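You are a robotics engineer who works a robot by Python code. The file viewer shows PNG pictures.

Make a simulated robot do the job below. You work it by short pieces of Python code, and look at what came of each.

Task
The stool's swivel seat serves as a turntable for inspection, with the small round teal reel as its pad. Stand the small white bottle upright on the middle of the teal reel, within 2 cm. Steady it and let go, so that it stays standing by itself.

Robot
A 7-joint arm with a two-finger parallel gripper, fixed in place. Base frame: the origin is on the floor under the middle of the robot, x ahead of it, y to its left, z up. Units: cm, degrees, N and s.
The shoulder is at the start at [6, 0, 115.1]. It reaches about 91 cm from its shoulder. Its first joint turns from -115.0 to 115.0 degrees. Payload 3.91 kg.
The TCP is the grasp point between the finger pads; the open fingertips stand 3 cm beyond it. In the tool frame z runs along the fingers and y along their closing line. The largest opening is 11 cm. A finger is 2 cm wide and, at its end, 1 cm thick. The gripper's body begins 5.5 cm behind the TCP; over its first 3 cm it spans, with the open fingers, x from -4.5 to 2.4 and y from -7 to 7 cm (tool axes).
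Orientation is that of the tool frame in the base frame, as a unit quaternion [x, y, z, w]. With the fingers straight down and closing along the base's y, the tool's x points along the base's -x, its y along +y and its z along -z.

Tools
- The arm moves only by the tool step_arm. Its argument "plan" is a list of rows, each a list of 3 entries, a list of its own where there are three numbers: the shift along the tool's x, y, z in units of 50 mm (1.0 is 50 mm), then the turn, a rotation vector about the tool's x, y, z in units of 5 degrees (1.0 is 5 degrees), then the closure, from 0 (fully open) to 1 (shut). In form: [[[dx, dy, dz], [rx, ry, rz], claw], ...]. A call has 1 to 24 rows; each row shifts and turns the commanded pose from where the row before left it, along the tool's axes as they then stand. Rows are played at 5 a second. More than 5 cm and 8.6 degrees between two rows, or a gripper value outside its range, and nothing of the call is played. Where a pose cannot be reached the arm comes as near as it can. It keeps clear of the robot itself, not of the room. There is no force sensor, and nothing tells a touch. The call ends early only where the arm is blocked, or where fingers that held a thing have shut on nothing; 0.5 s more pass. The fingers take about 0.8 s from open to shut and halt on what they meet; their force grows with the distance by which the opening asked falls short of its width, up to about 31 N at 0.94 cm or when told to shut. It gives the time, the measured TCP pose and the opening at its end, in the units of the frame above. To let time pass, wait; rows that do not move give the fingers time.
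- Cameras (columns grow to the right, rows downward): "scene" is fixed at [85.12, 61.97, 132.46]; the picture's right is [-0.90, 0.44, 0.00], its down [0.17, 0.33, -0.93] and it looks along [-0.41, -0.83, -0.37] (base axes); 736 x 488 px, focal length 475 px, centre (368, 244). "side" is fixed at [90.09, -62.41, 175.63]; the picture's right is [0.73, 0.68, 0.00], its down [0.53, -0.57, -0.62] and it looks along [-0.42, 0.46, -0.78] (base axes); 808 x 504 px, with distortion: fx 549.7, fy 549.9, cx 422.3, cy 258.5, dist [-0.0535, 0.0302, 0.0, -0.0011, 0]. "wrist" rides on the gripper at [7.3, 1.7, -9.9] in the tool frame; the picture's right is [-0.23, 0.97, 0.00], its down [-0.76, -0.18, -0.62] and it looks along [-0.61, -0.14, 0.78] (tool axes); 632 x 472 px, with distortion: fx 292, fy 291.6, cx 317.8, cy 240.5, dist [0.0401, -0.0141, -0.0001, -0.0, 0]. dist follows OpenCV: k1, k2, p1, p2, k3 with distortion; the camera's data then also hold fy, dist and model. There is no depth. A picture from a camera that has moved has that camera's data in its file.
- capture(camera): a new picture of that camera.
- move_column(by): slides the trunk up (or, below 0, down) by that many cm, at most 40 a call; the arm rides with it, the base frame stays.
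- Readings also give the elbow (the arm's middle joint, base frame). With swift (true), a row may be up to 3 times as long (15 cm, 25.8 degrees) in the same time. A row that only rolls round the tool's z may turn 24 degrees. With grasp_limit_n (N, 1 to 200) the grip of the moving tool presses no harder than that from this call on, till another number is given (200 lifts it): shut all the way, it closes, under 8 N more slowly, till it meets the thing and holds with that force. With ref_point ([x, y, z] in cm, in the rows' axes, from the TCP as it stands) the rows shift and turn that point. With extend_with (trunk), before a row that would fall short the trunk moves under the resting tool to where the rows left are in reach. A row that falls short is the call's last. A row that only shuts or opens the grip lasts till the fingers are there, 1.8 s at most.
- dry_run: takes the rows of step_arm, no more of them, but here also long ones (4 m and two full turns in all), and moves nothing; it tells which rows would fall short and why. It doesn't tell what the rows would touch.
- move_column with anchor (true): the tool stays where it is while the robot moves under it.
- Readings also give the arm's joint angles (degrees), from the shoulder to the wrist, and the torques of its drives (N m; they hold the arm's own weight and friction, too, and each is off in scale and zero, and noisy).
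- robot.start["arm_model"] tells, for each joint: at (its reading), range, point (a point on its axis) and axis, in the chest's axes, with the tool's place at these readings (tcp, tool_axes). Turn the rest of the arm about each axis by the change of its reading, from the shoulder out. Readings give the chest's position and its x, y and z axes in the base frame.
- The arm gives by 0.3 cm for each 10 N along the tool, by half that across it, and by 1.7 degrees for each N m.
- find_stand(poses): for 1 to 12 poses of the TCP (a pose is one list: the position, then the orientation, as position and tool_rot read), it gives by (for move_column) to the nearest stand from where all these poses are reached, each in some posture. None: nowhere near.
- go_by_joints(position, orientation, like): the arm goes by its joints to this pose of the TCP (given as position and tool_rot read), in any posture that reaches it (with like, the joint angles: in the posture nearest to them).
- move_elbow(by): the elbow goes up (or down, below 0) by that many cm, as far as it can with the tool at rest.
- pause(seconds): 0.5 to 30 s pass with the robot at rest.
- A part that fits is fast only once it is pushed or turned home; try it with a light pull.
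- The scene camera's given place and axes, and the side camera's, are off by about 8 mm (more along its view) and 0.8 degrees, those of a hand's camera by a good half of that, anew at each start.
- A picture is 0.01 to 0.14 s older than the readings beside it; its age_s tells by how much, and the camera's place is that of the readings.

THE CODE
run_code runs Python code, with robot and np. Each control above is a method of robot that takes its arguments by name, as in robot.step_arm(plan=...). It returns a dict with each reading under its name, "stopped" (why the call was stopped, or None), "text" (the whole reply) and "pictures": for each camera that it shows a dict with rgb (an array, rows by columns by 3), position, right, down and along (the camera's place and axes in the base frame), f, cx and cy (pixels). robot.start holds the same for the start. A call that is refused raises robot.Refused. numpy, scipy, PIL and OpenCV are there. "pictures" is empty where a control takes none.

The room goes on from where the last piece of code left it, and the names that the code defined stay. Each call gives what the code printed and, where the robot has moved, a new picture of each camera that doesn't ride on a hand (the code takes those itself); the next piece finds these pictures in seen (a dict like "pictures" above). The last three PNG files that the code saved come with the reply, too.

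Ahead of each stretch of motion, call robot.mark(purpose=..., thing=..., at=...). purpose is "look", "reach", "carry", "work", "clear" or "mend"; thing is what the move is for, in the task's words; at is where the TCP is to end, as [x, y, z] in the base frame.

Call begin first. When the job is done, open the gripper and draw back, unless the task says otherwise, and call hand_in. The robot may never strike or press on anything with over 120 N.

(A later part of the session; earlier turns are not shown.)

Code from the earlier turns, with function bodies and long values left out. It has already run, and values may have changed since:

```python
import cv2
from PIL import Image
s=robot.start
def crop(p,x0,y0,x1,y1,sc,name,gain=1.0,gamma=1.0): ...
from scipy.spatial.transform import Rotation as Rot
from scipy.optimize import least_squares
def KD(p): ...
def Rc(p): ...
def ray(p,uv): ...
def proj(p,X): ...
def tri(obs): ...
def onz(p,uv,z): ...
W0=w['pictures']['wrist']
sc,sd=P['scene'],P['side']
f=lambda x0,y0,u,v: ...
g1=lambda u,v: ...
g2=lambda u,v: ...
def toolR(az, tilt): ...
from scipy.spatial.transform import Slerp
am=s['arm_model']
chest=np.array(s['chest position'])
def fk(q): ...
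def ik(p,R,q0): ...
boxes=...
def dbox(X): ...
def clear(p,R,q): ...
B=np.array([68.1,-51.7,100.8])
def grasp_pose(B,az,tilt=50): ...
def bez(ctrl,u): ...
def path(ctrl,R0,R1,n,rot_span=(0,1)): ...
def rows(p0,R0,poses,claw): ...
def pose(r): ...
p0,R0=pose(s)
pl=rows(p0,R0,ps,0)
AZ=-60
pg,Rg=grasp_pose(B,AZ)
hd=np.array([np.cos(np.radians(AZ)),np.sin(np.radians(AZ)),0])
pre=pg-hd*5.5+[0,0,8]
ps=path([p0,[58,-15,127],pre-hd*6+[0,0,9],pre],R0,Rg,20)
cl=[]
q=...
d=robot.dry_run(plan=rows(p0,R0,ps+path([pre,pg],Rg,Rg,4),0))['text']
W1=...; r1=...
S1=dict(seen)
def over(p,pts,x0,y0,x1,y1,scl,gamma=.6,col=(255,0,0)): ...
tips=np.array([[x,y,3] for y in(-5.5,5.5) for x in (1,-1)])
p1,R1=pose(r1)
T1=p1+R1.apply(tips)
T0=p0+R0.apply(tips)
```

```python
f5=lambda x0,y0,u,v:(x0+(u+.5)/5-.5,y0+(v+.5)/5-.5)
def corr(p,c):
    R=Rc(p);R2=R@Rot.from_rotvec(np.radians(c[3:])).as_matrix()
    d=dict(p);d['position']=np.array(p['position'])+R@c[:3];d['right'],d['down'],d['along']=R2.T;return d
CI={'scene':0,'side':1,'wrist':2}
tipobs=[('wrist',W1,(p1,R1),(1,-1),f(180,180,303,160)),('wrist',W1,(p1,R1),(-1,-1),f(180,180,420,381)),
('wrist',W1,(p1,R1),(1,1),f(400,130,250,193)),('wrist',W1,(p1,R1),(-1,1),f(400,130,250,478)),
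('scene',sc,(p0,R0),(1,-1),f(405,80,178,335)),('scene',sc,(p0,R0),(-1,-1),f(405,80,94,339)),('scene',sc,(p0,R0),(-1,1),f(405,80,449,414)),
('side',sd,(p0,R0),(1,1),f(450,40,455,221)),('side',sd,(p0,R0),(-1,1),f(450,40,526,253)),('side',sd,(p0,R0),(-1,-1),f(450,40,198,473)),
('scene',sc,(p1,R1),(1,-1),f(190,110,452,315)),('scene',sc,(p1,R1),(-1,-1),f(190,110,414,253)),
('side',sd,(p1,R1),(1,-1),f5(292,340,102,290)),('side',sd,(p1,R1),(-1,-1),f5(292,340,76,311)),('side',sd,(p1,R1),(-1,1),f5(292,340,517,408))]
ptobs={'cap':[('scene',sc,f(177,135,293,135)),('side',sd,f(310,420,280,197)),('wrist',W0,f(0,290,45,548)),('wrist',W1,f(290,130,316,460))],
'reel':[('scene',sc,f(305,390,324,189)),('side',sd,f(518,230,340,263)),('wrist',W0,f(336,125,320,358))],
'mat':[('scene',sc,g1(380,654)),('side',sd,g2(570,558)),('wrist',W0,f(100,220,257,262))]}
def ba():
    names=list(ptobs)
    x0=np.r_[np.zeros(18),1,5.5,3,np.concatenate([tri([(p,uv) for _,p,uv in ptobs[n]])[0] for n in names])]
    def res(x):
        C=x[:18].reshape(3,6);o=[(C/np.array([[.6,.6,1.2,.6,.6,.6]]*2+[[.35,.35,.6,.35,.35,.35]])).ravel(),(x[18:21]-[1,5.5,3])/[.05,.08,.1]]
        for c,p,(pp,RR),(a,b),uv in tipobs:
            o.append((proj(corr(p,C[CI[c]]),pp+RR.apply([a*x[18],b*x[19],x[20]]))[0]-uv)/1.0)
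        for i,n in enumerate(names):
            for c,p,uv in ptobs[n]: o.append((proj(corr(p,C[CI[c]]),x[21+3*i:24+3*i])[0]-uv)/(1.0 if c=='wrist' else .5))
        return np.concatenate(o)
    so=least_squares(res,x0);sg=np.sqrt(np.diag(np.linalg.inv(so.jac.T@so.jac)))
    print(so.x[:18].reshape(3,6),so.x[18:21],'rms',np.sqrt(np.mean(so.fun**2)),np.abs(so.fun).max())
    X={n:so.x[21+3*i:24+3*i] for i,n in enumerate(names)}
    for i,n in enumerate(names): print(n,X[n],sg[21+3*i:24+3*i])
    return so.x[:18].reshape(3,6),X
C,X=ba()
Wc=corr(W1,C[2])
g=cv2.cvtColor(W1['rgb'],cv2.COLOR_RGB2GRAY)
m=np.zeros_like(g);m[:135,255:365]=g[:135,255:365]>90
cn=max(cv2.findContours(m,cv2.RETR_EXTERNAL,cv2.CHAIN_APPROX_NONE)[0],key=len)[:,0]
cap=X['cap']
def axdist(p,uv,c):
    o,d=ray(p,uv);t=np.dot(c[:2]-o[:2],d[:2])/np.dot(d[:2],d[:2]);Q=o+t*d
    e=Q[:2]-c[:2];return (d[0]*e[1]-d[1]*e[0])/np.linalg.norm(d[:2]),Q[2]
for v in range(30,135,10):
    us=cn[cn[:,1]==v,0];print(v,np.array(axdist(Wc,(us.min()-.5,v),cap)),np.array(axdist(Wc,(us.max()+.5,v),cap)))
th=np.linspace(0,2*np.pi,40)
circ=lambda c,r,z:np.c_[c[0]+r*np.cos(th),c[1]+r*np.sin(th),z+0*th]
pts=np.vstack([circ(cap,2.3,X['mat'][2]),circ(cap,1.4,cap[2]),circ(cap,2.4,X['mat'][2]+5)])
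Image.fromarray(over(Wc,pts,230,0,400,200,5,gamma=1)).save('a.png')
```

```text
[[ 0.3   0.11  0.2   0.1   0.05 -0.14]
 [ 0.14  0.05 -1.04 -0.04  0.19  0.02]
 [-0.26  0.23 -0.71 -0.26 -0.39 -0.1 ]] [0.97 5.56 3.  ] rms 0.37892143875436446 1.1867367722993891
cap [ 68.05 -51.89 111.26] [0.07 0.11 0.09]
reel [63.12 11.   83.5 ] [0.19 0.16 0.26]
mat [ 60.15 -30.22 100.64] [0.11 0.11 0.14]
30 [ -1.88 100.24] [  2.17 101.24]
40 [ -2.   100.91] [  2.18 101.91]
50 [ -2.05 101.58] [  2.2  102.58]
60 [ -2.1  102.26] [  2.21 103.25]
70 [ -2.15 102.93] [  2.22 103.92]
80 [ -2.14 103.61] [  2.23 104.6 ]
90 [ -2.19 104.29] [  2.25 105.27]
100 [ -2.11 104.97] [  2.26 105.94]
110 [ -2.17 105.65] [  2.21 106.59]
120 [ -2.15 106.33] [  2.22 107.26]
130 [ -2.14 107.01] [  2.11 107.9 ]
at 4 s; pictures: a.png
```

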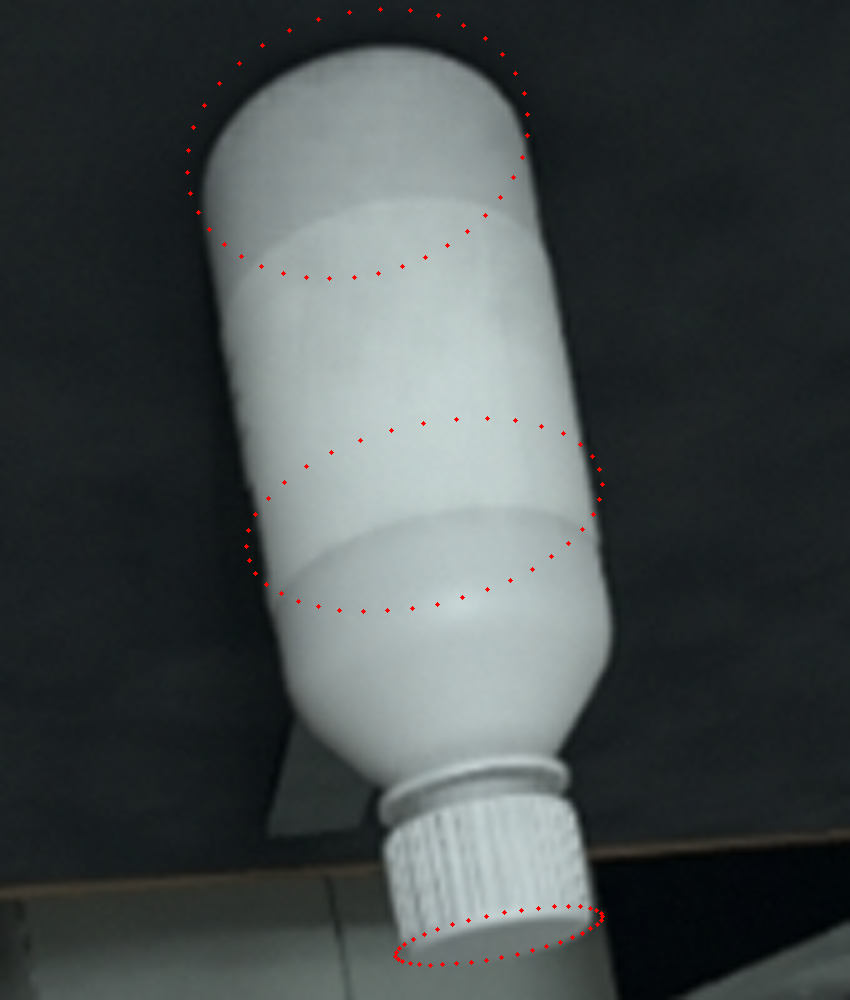

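```python
B=np.array([68.08,-51.87,100.8])
pg,Rg=grasp_pose(B,AZ)
pc=(p1+pre)/2
ps=path([pc,pg],R1,Rg,8)
claw=list(np.linspace(0.04,0.32,8))
robot.mark(purpose='reach',thing='small white bottle',at=pg.tolist())
r=robot.step_arm(plan=rows(pc,R1,ps,claw));print(r['text'],pg)
r2=r;p2,R2=pose(r);W2=robot.capture(camera='wrist')['pictures']['wrist']
err=R2.inv().apply(pg-p2);print('err tool',err,np.degrees((R2*Rg.inv()).as_rotvec()))
if r['stopped'] is None and np.abs(err).max()<0.5:
    r=robot.step_arm(plan=[[[0,0,0],[0,0,0],1]],grasp_limit_n=15);print(r['text'])
    r3=r;p3,R3=pose(r);W3=robot.capture(camera='wrist')['pictures']['wrist']
    Image.fromarray(np.hstack([W2['rgb'],W3['rgb']])).save('w.png')
```

```text
clock: 6.5
position: [67.72, -51.39, 106.24]
tool_rot: [0.456, 0.783, -0.212, 0.365]
width: 7.53
joint angles: [24.7, 64.6, -26.2, 53.6, -4.6, 20.0, 37.4]
joint torques: [-0.8, -19.62, -4.72, -7.21, -0.18, -0.95, -0.01]
elbow: [38.58, -16.9, 128.61]
joints allow a turn about the tool's z of: [170.0, -240.0]
trunk travel left (down, up): [-73.6, 25.4]
chest position: [0.07, -0.05, 115.13]
chest axes: [[1.0, 0.0, -0.0003], [0.0, 1.0, 0.0001], [0.0003, -0.0001, 1.0]] [ 67.77 -51.34 106.31]
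err tool [-0.05  0.07 -0.06] [ 0.06 -0.02 -0.41]
clock: 8.4
position: [67.7, -51.36, 106.26]
tool_rot: [0.456, 0.783, -0.212, 0.365]
width: 4.27
joint angles: [24.7, 64.5, -26.1, 53.7, -4.7, 19.9, 37.3]
joint torques: [0.95, -18.84, -4.23, -7.58, -0.1, -0.74, -0.14]
elbow: [38.58, -16.9, 128.61]
joints allow a turn about the tool's z of: [170.0, -240.0]
trunk travel left (down, up): [-73.6, 25.4]
chest position: [0.06, -0.04, 115.13]
chest axes: [[1.0, 0.0, -0.0001], [0.0, 1.0, 0.0], [0.0001, 0.0, 1.0]]
at 8 s; pictures: scene, side, w.png
```

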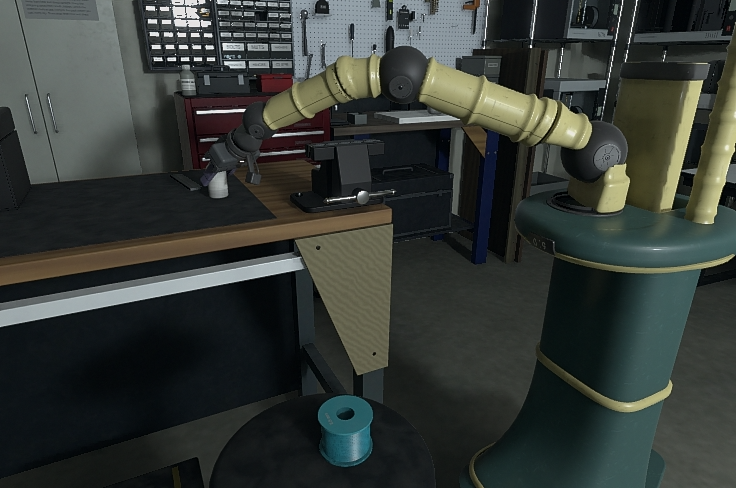

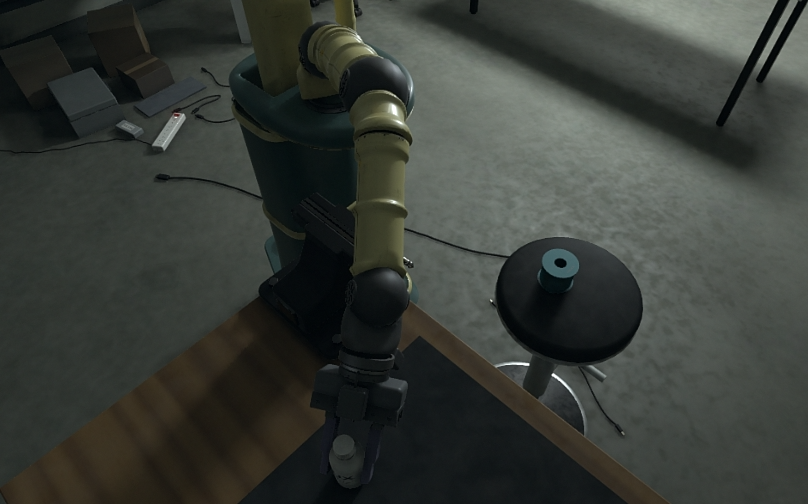

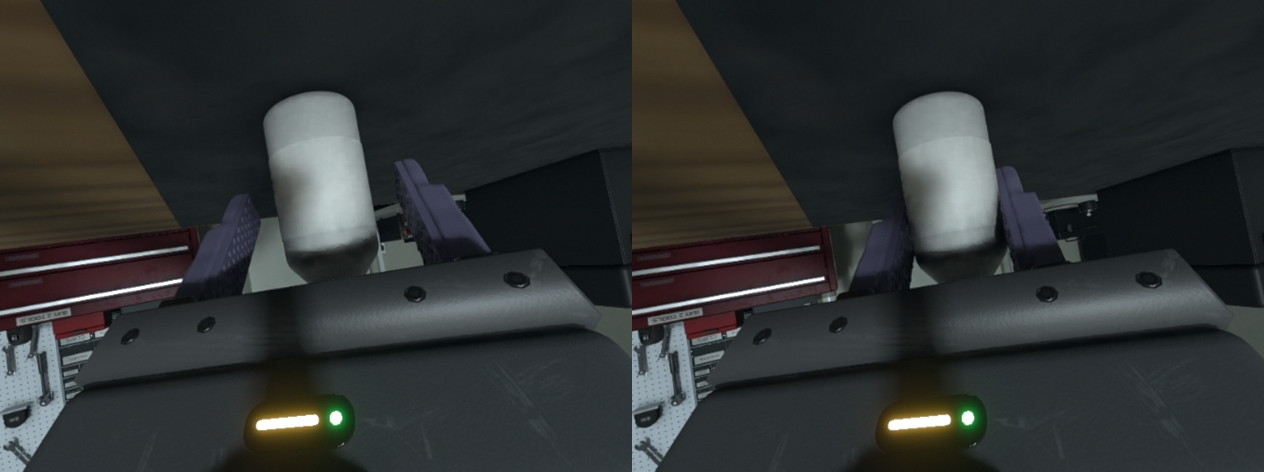

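```python
bt=R3.inv().apply(np.array([68.05,-51.89,100.72])-p3);print(bt);bt[1]=0
Rp=Rot.from_euler('z',60,degrees=True)*R3
reel=X['reel'].copy()
pp=reel-Rp.apply(bt);hov=pp+[0,0,3.5]
ps=path([p3,p3+[-1,1,13],hov+[0,0,30],hov],R3,Rp,24,rot_span=(0.08,0.95))
boxes.append(((35,-24,103),(53,-19,109)))
q=np.array(r3['joint angles']);cl=[]
for p,R in ps:
    q=ik(p,R,q);cl.append(clear(p,R,q));print(p,q.round(0),cl[-1])
pl=rows(p3,R3,ps,1)
mx=max(np.linalg.norm(r[0])*5 for r in pl),max(np.linalg.norm(r[1])*5 for r in pl);print(mx)
d=robot.dry_run(plan=pl)['text'];print(d)
if 'every row' in d and np.min(cl)>2.5 and mx[0]<5 and mx[1]<8.6:
    robot.mark(purpose='carry',thing='small white bottle',at=pp.tolist())
    r=robot.step_arm(plan=pl);print(r['text'],hov)
    r4=r;p4,R4=pose(r);W4=robot.capture(camera='wrist')['pictures']['wrist']
    crop(W4,0,0,632,472,2,'w.png',gamma=.8)
```

```text
[3.83 0.04 4.05]
[ 67.67 -51.32 106.59] [ 25.  64. -26.  54.  -5.  20.  37.] [3.13 5.21 7.31 8.11]
[ 67.59 -51.06 107.54] [ 24.  63. -26.  55.  -5.  20.  37.] [3.89 5.56 7.71 8.37]
[ 67.43 -50.23 108.93] [ 23.  61. -26.  57.  -5.  21.  37.] [4.93 6.07 7.25 8.84]
[ 67.22 -48.62 110.47] [ 21.  58. -28.  60.  -5.  20.  38.] [6.13 6.56 6.68 8.82]
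[ 66.95 -46.23 111.92] [ 18.  55. -30.  65.  -6.  19.  39.] [7.22 6.82 6.3  7.21]
[ 66.65 -43.16 113.2 ] [ 13.  51. -32.  71.  -6.  18.  40.] [8.04 6.89 5.8  5.45]
[ 66.31 -39.51 114.26] [  8.  48. -34.  78.  -7.  16.  41.] [8.81 6.9  5.29 4.98]
[ 65.96 -35.38 115.06] [  3.  44. -35.  85.  -8.  13.  41.] [10.18  6.77  6.16  4.25]
[ 65.59 -30.87 115.57] [ -2.  41. -37.  91.  -9.  10.  41.] [11.28  7.08  5.94  4.02]
[ 65.21 -26.09 115.77] [ -8.  37. -38.  97. -11.   6.  40.] [12.49  8.67  6.44  4.08]
[ 64.82 -21.13 115.62] [-13.  34. -38. 103. -12.   2.  39.] [14.16 10.24  8.34  6.42]
[ 64.44 -16.11 115.11] [-18.  32. -38. 108. -13.  -2.  38.] [16.11 10.92 10.98  7.68]
[ 64.07 -11.15 114.19] [-22.  31. -37. 112. -14.  -6.  37.] [18.16 12.36 13.84  7.76]
[ 63.72  -6.37 112.84] [-26.  31. -37. 115. -14. -10.  36.] [19.55 14.3  16.67  9.4 ]
[ 63.4   -1.94 111.03] [-30.  32. -36. 118. -14. -14.  35.] [20.63 16.49 19.42 11.94]
[ 63.12   2.   108.77] [-33.  35. -35. 119. -13. -18.  34.] [21.66 18.72 22.06 14.81]
[ 62.89   5.27 106.12] [-35.  38. -34. 120. -12. -22.  34.] [22.59 20.82 24.46 17.6 ]
[ 62.72   7.74 103.23] [-37.  42. -33. 120. -10. -26.  34.] [23.39 22.65 26.33 19.72]
[ 62.6    9.39 100.33] [-38.  46. -33. 120.  -8. -29.  34.] [24.02 24.06 27.69 21.09]
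[62.53 10.34 97.68] [-39.  50. -32. 119.  -6. -32.  34.] [24.52 24.91 28.76 21.93]
[62.5  10.8  95.48] [-39.  54. -31. 119.  -4. -34.  35.] [24.9  25.36 29.57 22.47]
[62.49 10.96 93.86] [-39.  56. -31. 118.  -3. -36.  35.] [25.06 25.53 30.1  22.72]
[62.49 11.   92.87] [-39.  58. -31. 118.  -2. -36.  35.] [25.1  25.58 30.4  22.75]
[62.49 11.   92.54] [-39.  58. -31. 117.  -2. -37.  35.] [25.1  25.58 30.49 22.76]
(np.float64(5.061741874576259), np.float64(6.727599320693367))
every row is in reach
at 8 s; pictures: scene, side
```

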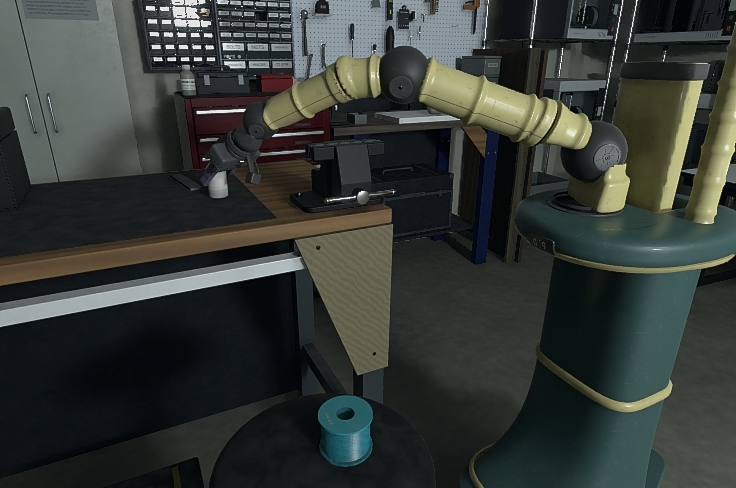

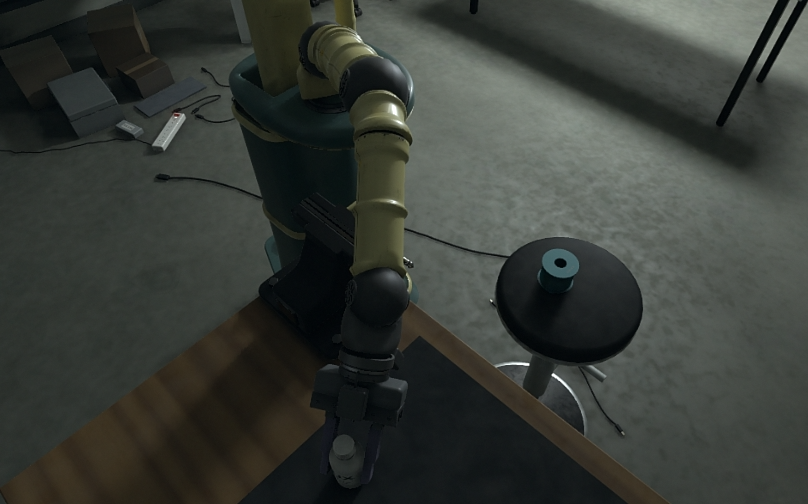

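```python
def path2(ctrl,R0,R1,n,ramp=.3):
    us=np.linspace(0,1,400);Cc=np.array([bez(ctrl,u) for u in us]);L=np.r_[0,np.cumsum(np.linalg.norm(np.diff(Cc,axis=0),axis=1))]
    t=(np.arange(n)+.5)/n;v=np.sin(np.pi/2*np.minimum(1,np.minimum(t,1-t)/ramp));E=np.clip(np.cumsum(v)/v.sum(),0,1)
    sl=Slerp([0,1],Rot.concatenate([R0,R1]));out=[]
    for e in E:
        k=np.clip((e-.08)/.87,0,1);k=k*k*(3-2*k)
        out.append((bez(ctrl,np.interp(e*L[-1],L,us)),sl(k)))
    return out
ps=path2([p3,p3+[0,1,14],hov+[1,0,30],hov],R3,Rp,24,.35)
q=np.array(r3['joint angles']);cl=[]
for p,R in ps:
    q=ik(p,R,q);cl.append(clear(p,R,q))
print(np.min(cl,0))
pl=rows(p3,R3,ps,1)
mx=max(np.linalg.norm(r[0])*5 for r in pl),max(np.linalg.norm(r[1])*5 for r in pl);print(mx)
d=robot.dry_run(plan=pl)['text'];print(d)
if 'every row' in d and np.min(cl)>2.5 and mx[0]<5 and mx[1]<8.6:
    robot.mark(purpose='carry',thing='small white bottle',at=pp.tolist())
    r=robot.step_arm(plan=pl);print(r['text'],hov)
    r4=r;p4,R4=pose(r);W4=robot.capture(camera='wrist')['pictures']['wrist']
    crop(W4,0,0,632,472,2,'w.png',gamma=.8)
```

```text
[3.2  5.27 6.03 4.79]
(np.float64(4.35695892726943), np.float64(5.762858004532484))
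every row is in reach
clock: 13.5
position: [62.29, 11.03, 92.49]
tool_rot: [0.005, 0.907, -0.004, 0.421]
width: 4.27
joint angles: [-39.9, 58.3, -31.8, 117.6, -2.7, -36.5, 36.3]
joint torques: [-0.53, -14.78, -6.55, -3.32, 0.26, -1.0, -0.04]
elbow: [33.94, 20.87, 132.92]
joints allow a turn about the tool's z of: [270.0, -170.0]
trunk travel left (down, up): [-73.6, 25.4]
chest position: [-0.03, 0.07, 115.27]
chest axes: [[1.0, 0.0, -0.0002], [0.0, 1.0, -0.0001], [0.0002, 0.0001, 1.0]] [62.49 11.   92.54]
at 14 s; pictures: scene, side, w.png
```

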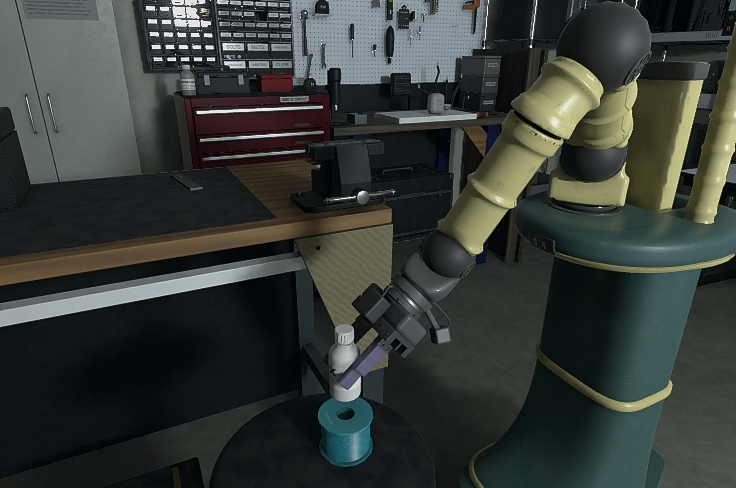

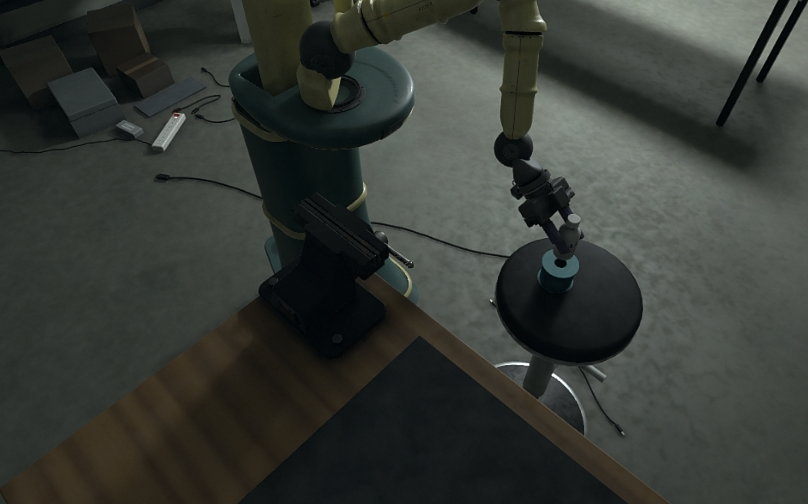

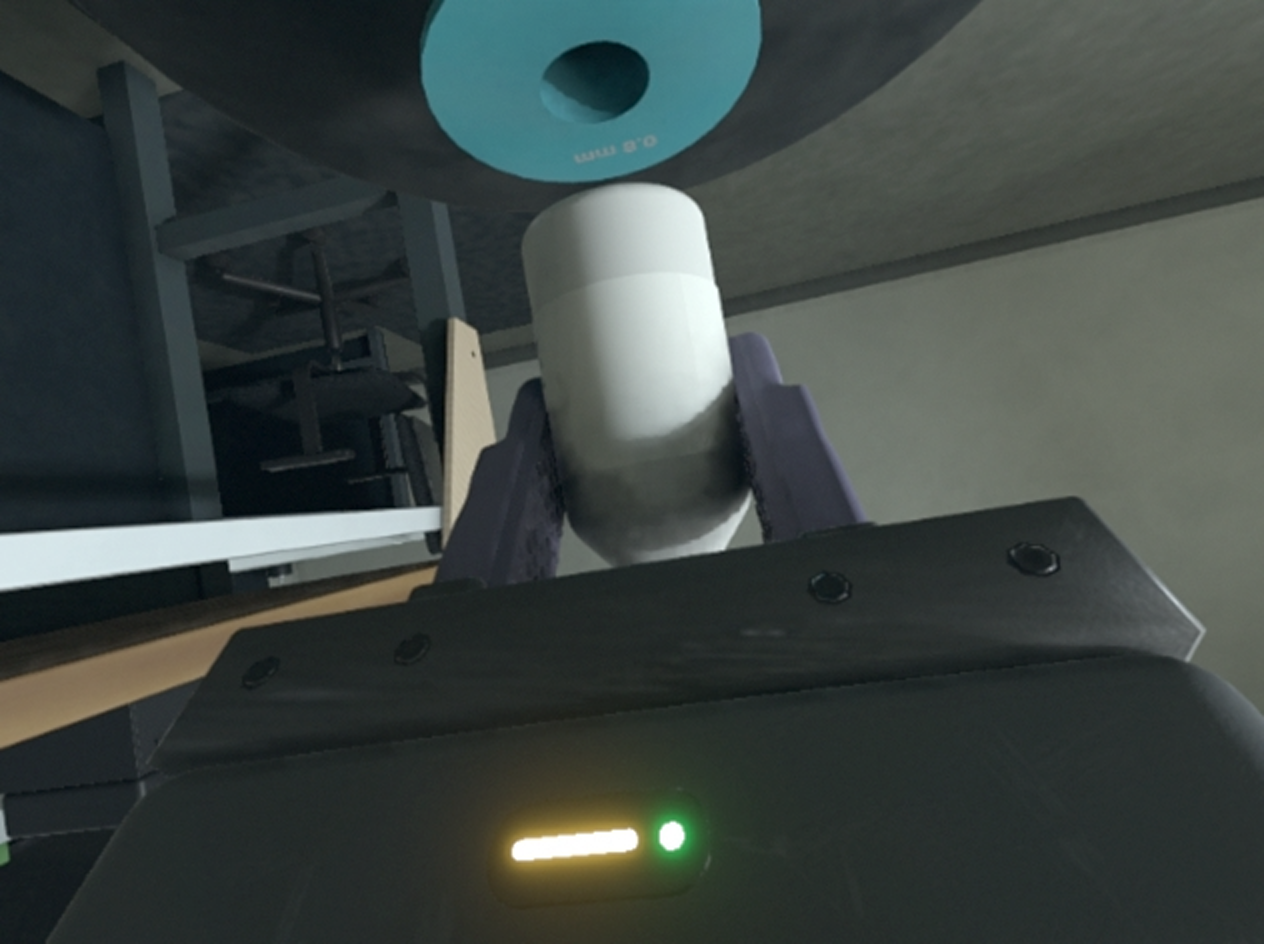

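```python
S4=dict(seen)
b4=p4+R4.apply(bt);print(b4)
pts=np.vstack([circ(reel,4.1,reel[2]),circ(reel,1.33,reel[2]),circ(b4,2.1,b4[2]),circ(b4,1.3,b4[2]+10.54)])
a=over(corr(S4['scene'],C[0]),pts,305,315,385,443,8);b=over(corr(S4['side'],C[1]),pts,530,195,610,323,8)
Image.fromarray(np.hstack([a,b])).save('a.png')
Image.fromarray(over(corr(W4,C[2]),pts,200,0,400,160,6,gamma=.8)).save('b.png')
pts=np.vstack([circ(X['cap'],2.1,100.72),circ(X['cap'],1.3,111.26)])
Image.fromarray(over(corr(sc,C[0]),pts,187,145,247,205,14)).save('c.png')
```

```text
[62.91 11.01 86.95]
at 14 s; pictures: a.png, b.png, c.png
```

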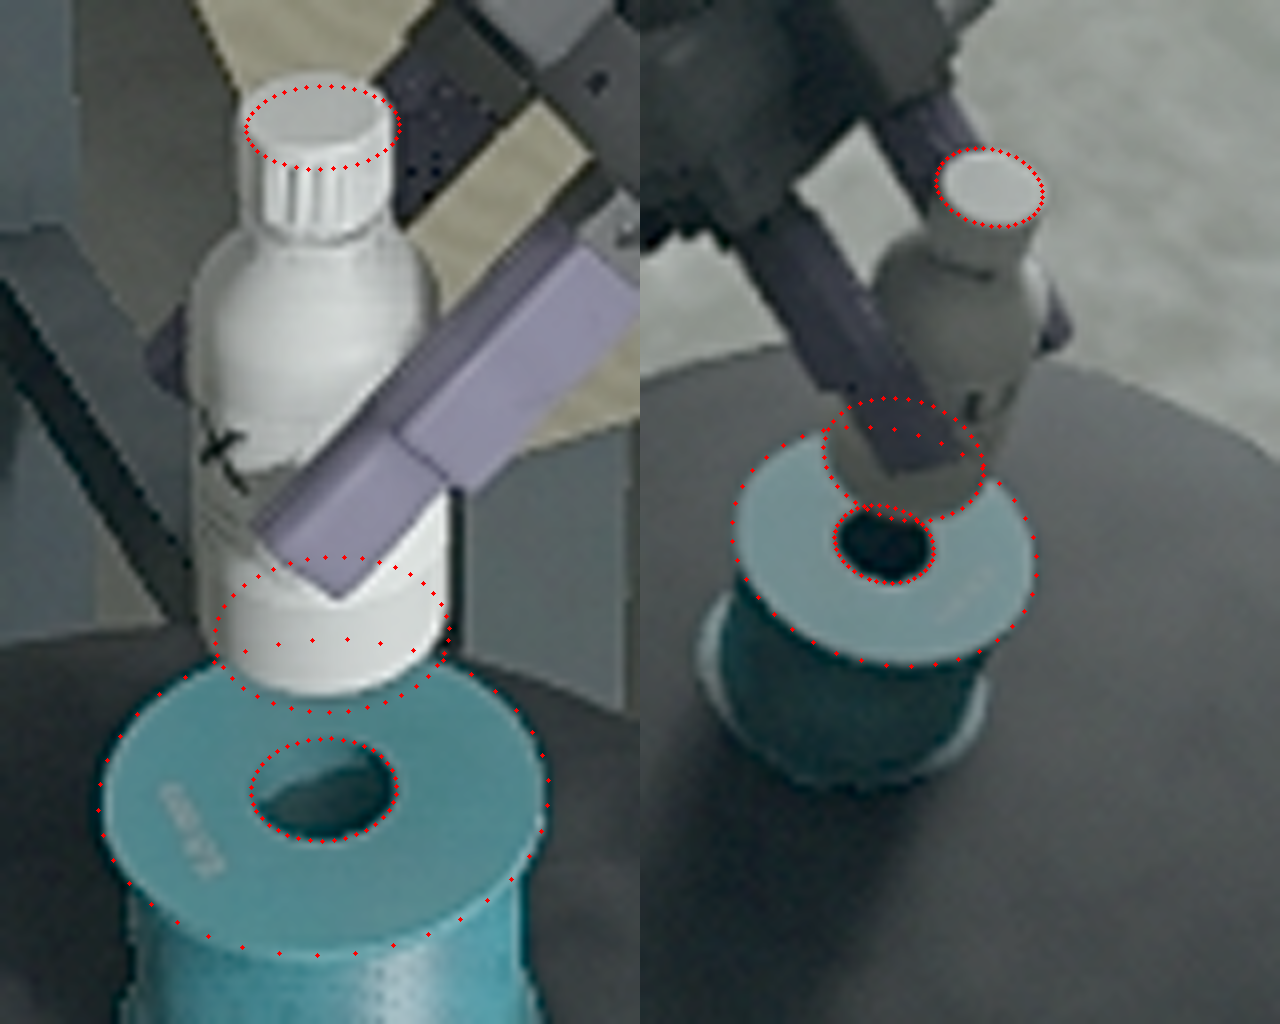

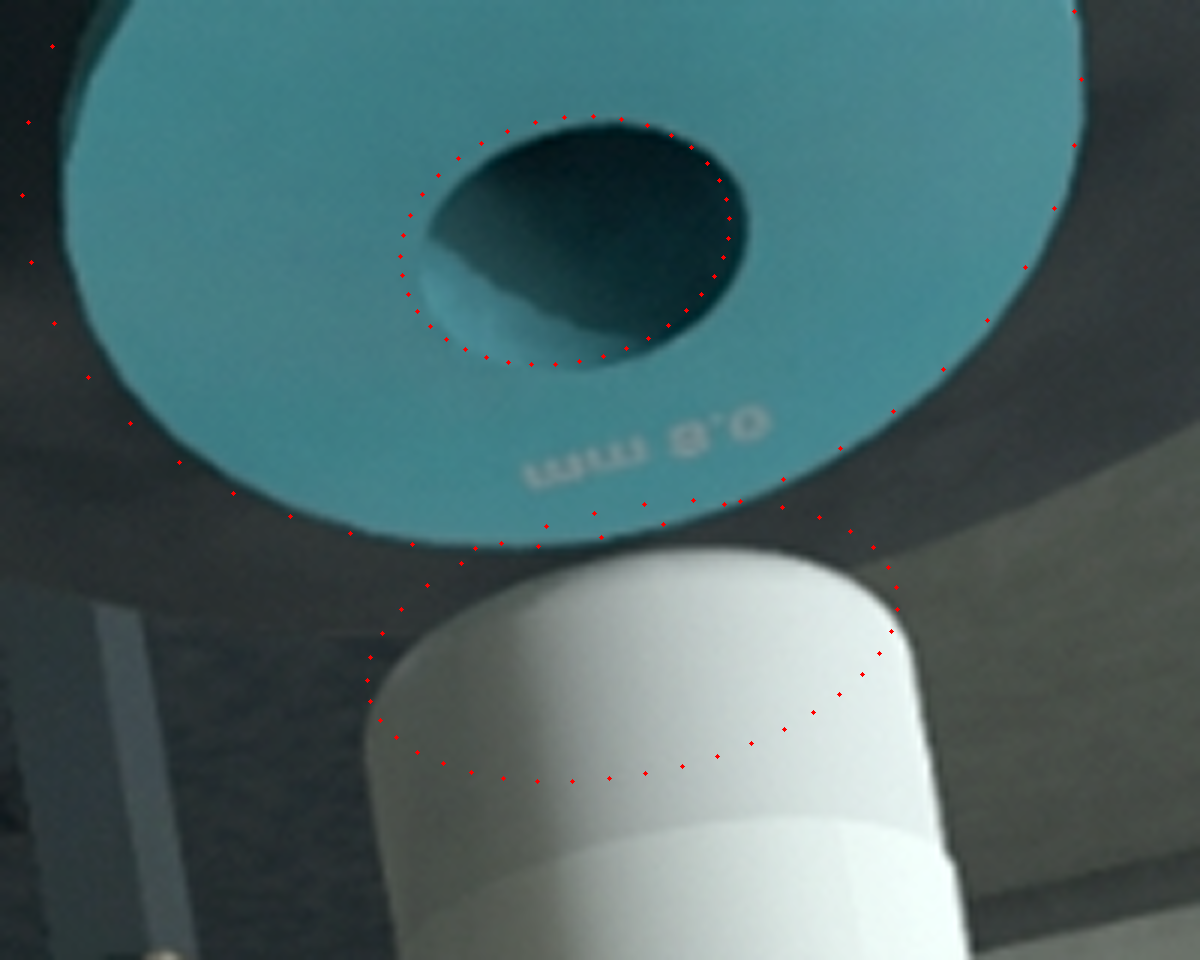

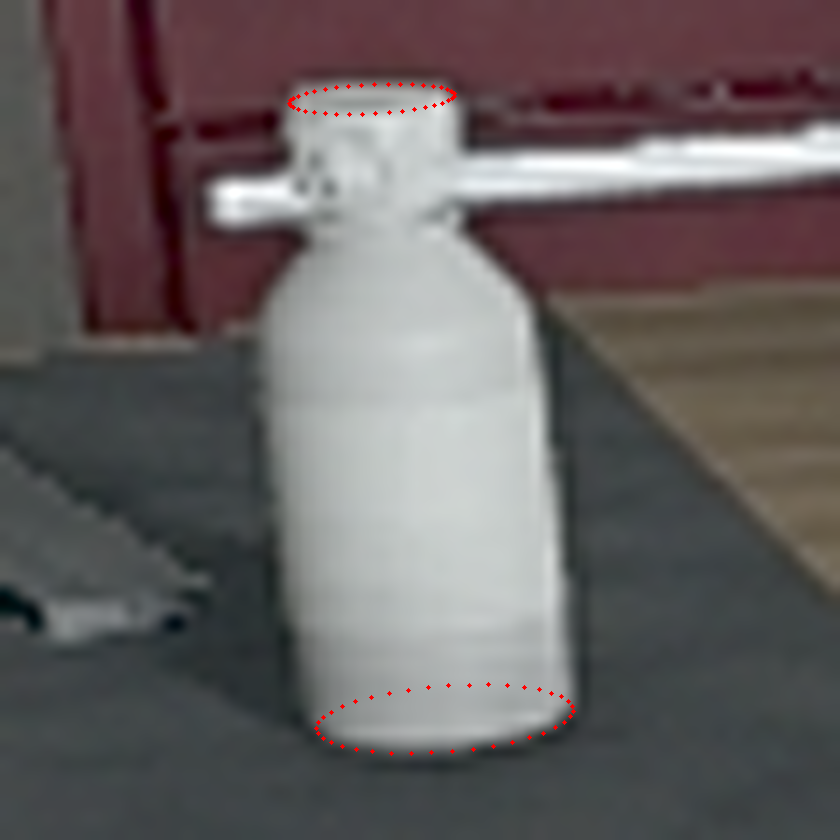

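```python
W4c=corr(W4,C[2])
uv=proj(W4c,reel)[0]+np.array([19,5.5])/6
ptobs['reel'].append(('wrist',W4,tuple(uv)))
ptobs['cap4']=[('scene',sc,f(305,315,316,114)),('side',sd,f(530,195,351,188))]
C,X=ba()
# bottle bottom outline in the wrist picture, before and after the carry
def outline(W):
    g=cv2.GaussianBlur(W['rgb'][:,:,0].astype(np.float32),(3,3),0);o=[]
    for u in range(290,346,5):
        col=g[90:112,u];o.append(90+np.argmax(np.diff(col))+.5)
    return np.array(o)
print(outline(W3),outline(W4))
W4c=corr(W4,C[2])
g=W3['rgb'][:,:,1].astype(float);W3c=corr(W3,C[2]);E=[]
for v in range(130,175,4):
    row=g[v,250:290];E.append((250+np.argmax(np.diff(row))+.5,v,-1))
for v in range(115,160,4):
    row=g[v,340:366];E.append((340+np.argmin(np.diff(row))+.5,v,1))
for rr in (2.15,2.2,2.25):
    so=least_squares(lambda c:[axdist(W3c,(u,v),c)[0]-sg*rr for u,v,sg in E],[68,-52.]);print(rr,so.x,np.std(so.fun), p4+R4.apply(R3.inv().apply(np.r_[so.x,100.72]-p3)))
print(np.degrees((R4*Rp.inv()).as_rotvec()))
```

```text
[[ 0.19  0.17  0.05  0.13  0.12 -0.15]
 [-0.03  0.03 -1.03 -0.05  0.32 -0.04]
 [-0.28  0.24 -0.75 -0.29 -0.32 -0.07]] [0.98 5.57 2.99] rms 0.3766411360788423 1.2557023024021585
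cap [ 68.05 -51.87 111.26] [0.07 0.11 0.09]
reel [63.19 11.13 83.52] [0.17 0.05 0.14]
mat [ 60.17 -30.18 100.64] [0.1  0.1  0.13]
cap4 [63.04 10.95 97.67] [0.14 0.12 0.14]
[95.5 94.5 92.5 92.5 91.5 91.5 91.5 91.5 92.5 93.5 95.5 99.5] [95.5 94.5 93.5 92.5 91.5 91.5 91.5 91.5 92.5 93.5 95.5 98.5]
2.15 [ 67.81 -51.73] 0.025419951200628878 [62.65 10.92 86.95]
2.2 [ 67.93 -52.02] 0.02601111285636562 [62.96 10.88 86.95]
2.25 [ 68.06 -52.31] 0.026602274512196922 [63.27 10.84 86.95]
[-0.22  0.16 -0.31]
at 14 s; pictures: none, as the robot has not moved
```

```python
pt=p4+[0.2,0.2,-3.62]
ps=path([p4,p4+[.2,.2,-1.2],pt],R4,R4,8)
robot.mark(purpose='carry',thing='small white bottle',at=pt.tolist())
r=robot.step_arm(plan=rows(p4,R4,ps,1));print(r['text'],pt)
r5=r;p5,R5=pose(r);W5=robot.capture(camera='wrist')['pictures']['wrist']
S5=robot.capture(camera='scene')['pictures']['scene']
print(outline(W4),outline(W5))
reel=X['reel']
pts=np.vstack([circ(reel,4.0,reel[2]),circ(reel,2.0,reel[2])])
Image.fromarray(over(corr(W5,C[2]),pts,190,20,430,220,5,gamma=.8)).save('b.png')
Image.fromarray(np.hstack([over(corr(S5,C[0]),pts,305,335,385,470,8),crop(S5,305,335,385,470,8,None,gamma=.7)])).save('a.png')
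```

```text
clock: 15.2
position: [62.54, 11.41, 89.16]
tool_rot: [0.005, 0.907, -0.004, 0.421]
width: 4.27
joint angles: [-39.4, 63.4, -30.6, 115.1, -0.3, -38.7, 36.5]
joint torques: [0.57, -14.46, -5.43, -2.98, 0.21, -0.74, 0.03]
elbow: [35.08, 21.58, 129.57]
joints allow a turn about the tool's z of: [270.0, -150.0]
trunk travel left (down, up): [-73.6, 25.4]
chest position: [-0.05, 0.07, 115.26]
chest axes: [[1.0, 0.0, -0.0001], [0.0, 1.0, -0.0001], [0.0001, 0.0001, 1.0]] [62.49 11.23 88.87]
[95.5 94.5 93.5 92.5 91.5 91.5 91.5 91.5 92.5 93.5 95.5 98.5] [98.5 96.5 94.5 93.5 92.5 91.5 91.5 91.5 92.5 93.5 95.5 99.5]
at 15 s; pictures: scene, side, b.png, a.png
```

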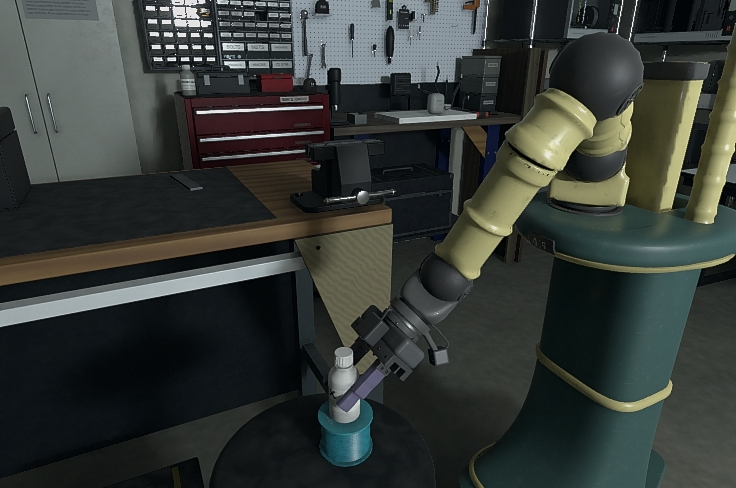

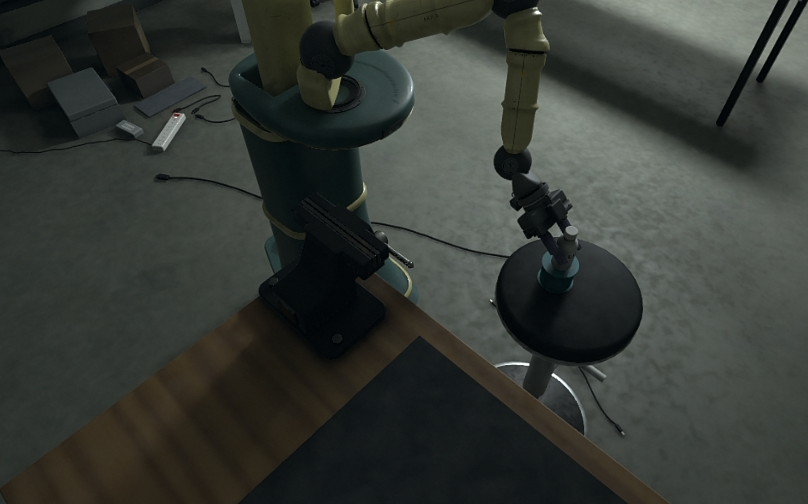

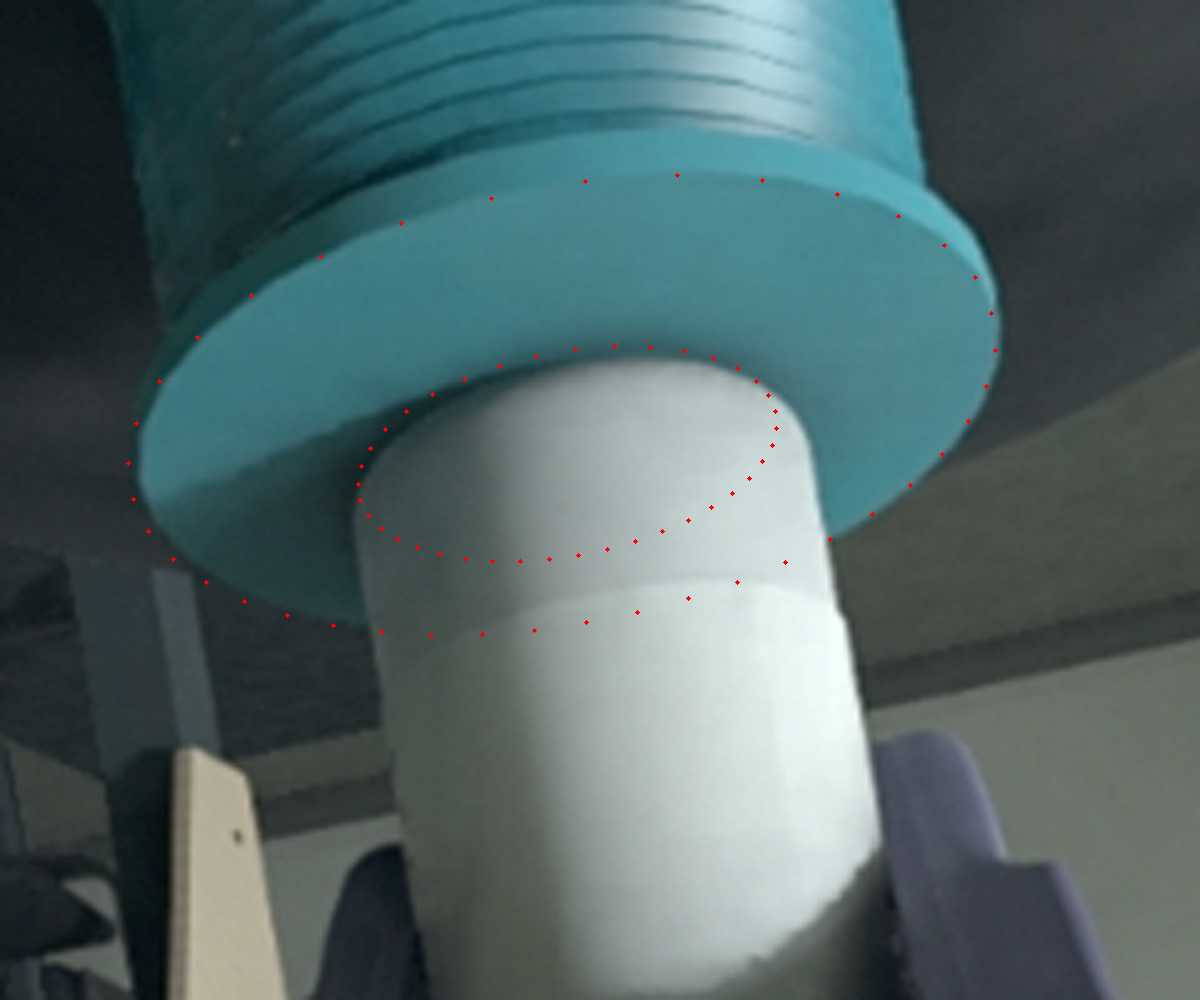

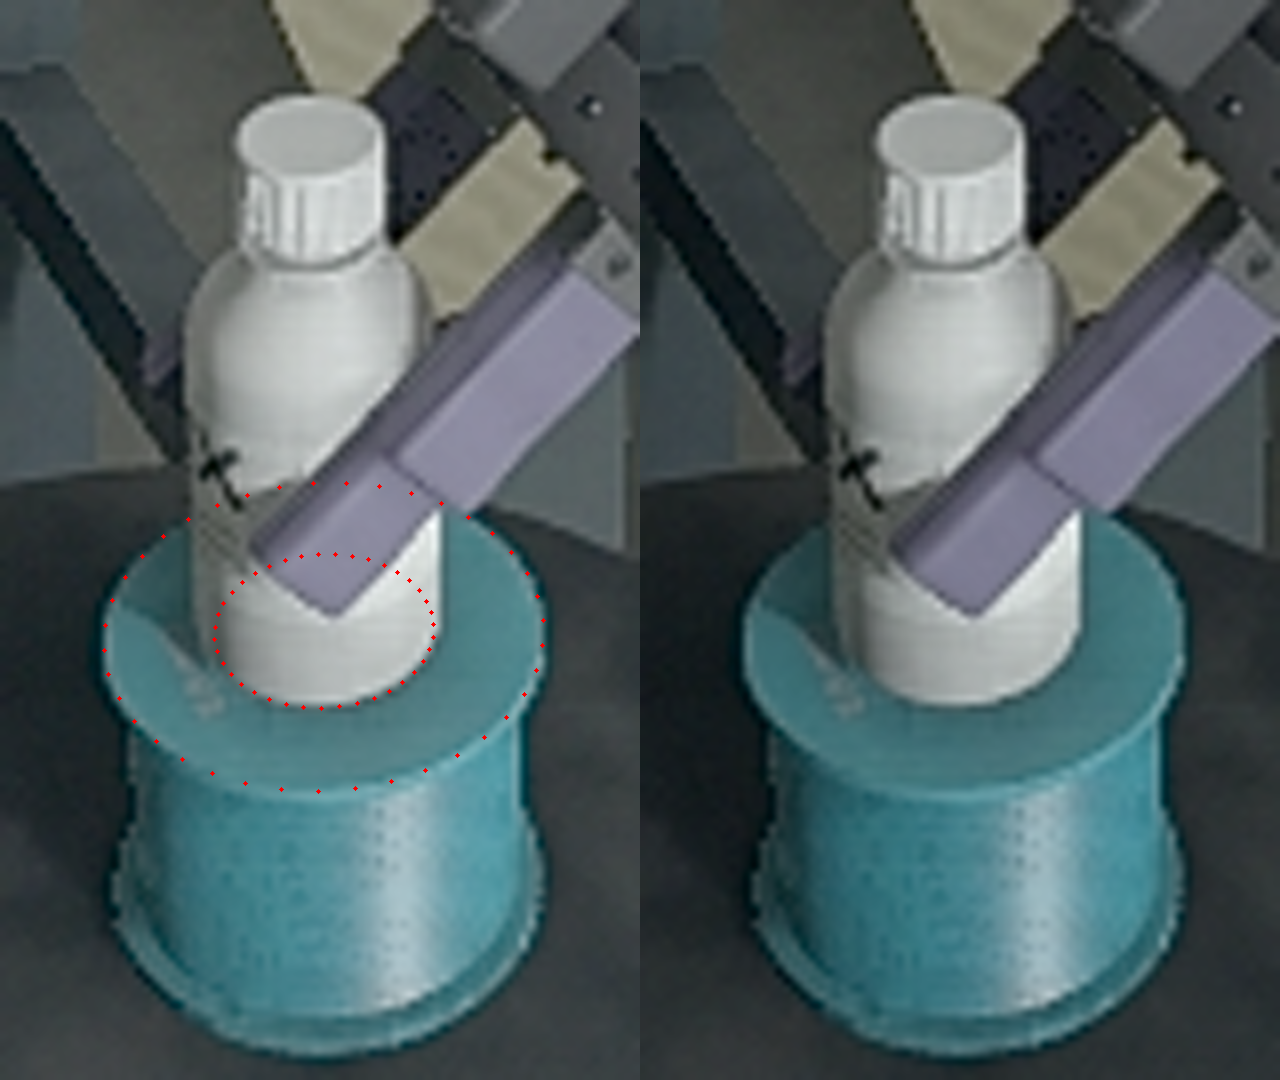

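```python
print('fk',fk(r4['joint angles'])[0],fk(r5['joint angles'])[0],fk(r3['joint angles'])[0])
def shift(A,Bm,box,search,k=8):
    x0,y0,x1,y1=box;X0,Y0,X1,Y1=search
    a=cv2.resize(A['rgb'],None,fx=k,fy=k,interpolation=cv2.INTER_CUBIC)[y0*k:y1*k,x0*k:x1*k]
    b=cv2.resize(Bm['rgb'],None,fx=k,fy=k,interpolation=cv2.INTER_CUBIC)[Y0*k:Y1*k,X0*k:X1*k]
    m=cv2.matchTemplate(b,a,cv2.TM_CCOEFF_NORMED);_,v,_,l=cv2.minMaxLoc(m)
    return np.array([X0+l[0]/k-x0,Y0+l[1]/k-y0]),v
d1=shift(S4['scene'],S5,(336,323,352,348),(325,335,365,385));d2=shift(S4['side'],seen['side'],(566,212,582,228),(555,215,590,250));print(d1,d2)
c4=tri([(corr(sc,C[0]),ptobs['cap4'][0][2]),(corr(sd,C[1]),ptobs['cap4'][1][2])])
c5=tri([(corr(sc,C[0]),ptobs['cap4'][0][2]+d1[0]),(corr(sd,C[1]),ptobs['cap4'][1][2]+d2[0])]);print(c4,c5,c5[0]-reel)
for W in (W3,W4,W5):
    g=W['rgb'][128:146,325:340,1].astype(float).mean(1);d=np.diff(g);i=np.argmax(d);print(128+i+.5+.5*(d[i-1]-d[i+1])/(d[i-1]-2*d[i]+d[i+1]))
crop(W5,245,70,365,140,10,'b.png',gamma=.7);
```

```text
fk [62.33 11.02 92.57] [62.62 11.27 89.14] [ 67.69 -51.39 106.34]
(array([-1.88, 23.25]), 0.8246426582336426) (array([-2.38, 12.  ]), 0.9819768667221069)
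(array([63.04, 10.94, 97.67]), array([0.02, 0.02])) (array([63.36, 11.07, 94.16]), array([0.07, 0.07])) [ 0.17 -0.05 10.64]
135.71875
135.69942196531792
135.71291866028707
at 15 s; pictures: b.png
```

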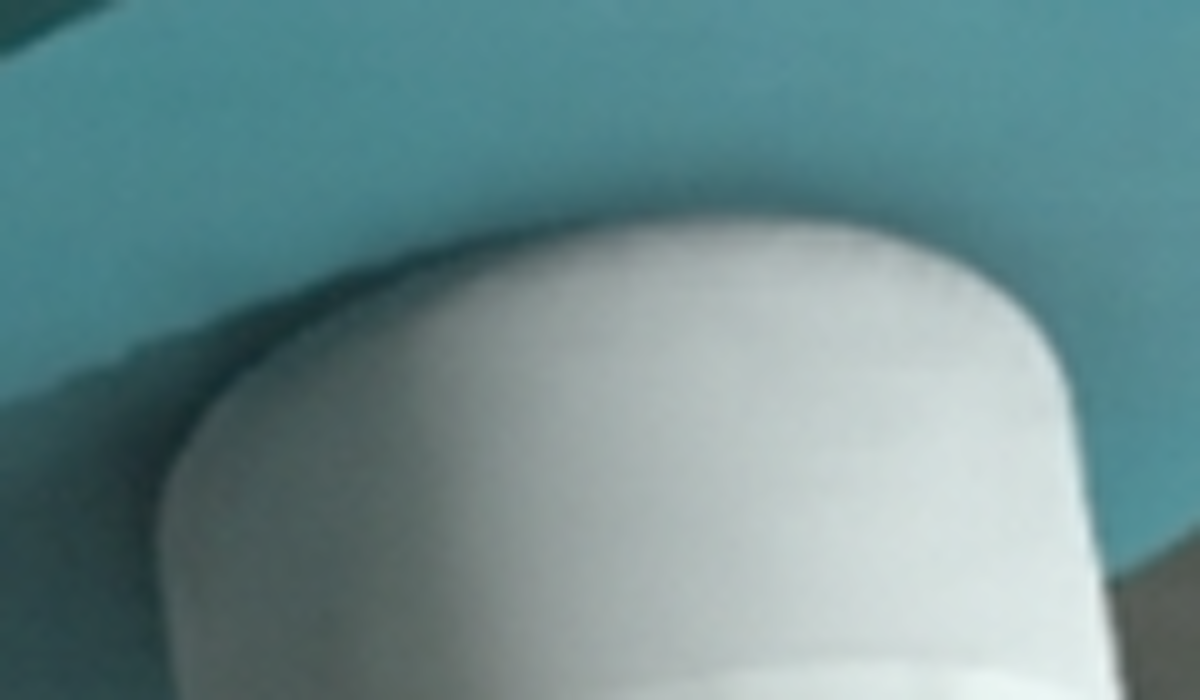

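```python
pe=p5+[0,0,-.2]
robot.mark(purpose='carry',thing='small white bottle',at=pe.tolist())
r=robot.step_arm(plan=rows(p5,R5,[(p5+[0,0,-.1],R5),(pe,R5)],1));print(r['text'])
p6,R6=pose(r);W6=robot.capture(camera='wrist')['pictures']['wrist']
back=p6+R6.apply([0,0,-14])+[0,0,3]
robot.mark(purpose='clear',thing='small white bottle',at=back.tolist())
r=robot.step_arm(plan=[[[0,0,0],[0,0,0],c] for c in (0.6,0.55,0.47,0.36)]);print(r['text'])
r7=r;p7,R7=pose(r);W7=robot.capture(camera='wrist')['pictures']['wrist']
Image.fromarray(np.hstack([W6['rgb'],W7['rgb']])).save('w.png')
psb=path([p7,back],R7,R7,9)
plb=rows(p7,R7,psb,[.27,.18,.09,0,0,0,0,0,0]);print(robot.dry_run(plan=plb)['text'])
```

```text
clock: 15.7
position: [62.44, 11.27, 89.14]
tool_rot: [0.004, 0.906, -0.002, 0.423]
width: 4.27
joint angles: [-39.4, 63.5, -30.6, 115.2, -0.2, -39.0, 36.4]
joint torques: [-1.38, -12.4, -3.86, -1.56, -0.03, 0.0, -0.06]
elbow: [35.08, 21.58, 129.57]
joints allow a turn about the tool's z of: [270.0, -150.0]
trunk travel left (down, up): [-73.6, 25.4]
chest position: [-0.08, 0.06, 115.27]
chest axes: [[1.0, 0.0, 0.0002], [0.0, 1.0, 0.0001], [-0.0002, -0.0001, 1.0]]
clock: 17.3
position: [62.5, 11.32, 88.8]
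tool_rot: [0.001, 0.908, 0.0, 0.418]
width: 7.05
joint angles: [-38.8, 63.6, -30.1, 115.1, -1.0, -39.0, 36.5]
joint torques: [0.31, -15.16, -5.97, -2.69, 0.28, -0.86, -0.07]
elbow: [35.63, 20.72, 129.6]
joints allow a turn about the tool's z of: [270.0, -150.0]
trunk travel left (down, up): [-73.6, 25.4]
chest position: [-0.03, 0.07, 115.26]
chest axes: [[1.0, 0.0, -0.0003], [0.0, 1.0, -0.0001], [0.0003, 0.0001, 1.0]]
every row is in reach
at 17 s; pictures: scene, side, w.png
```

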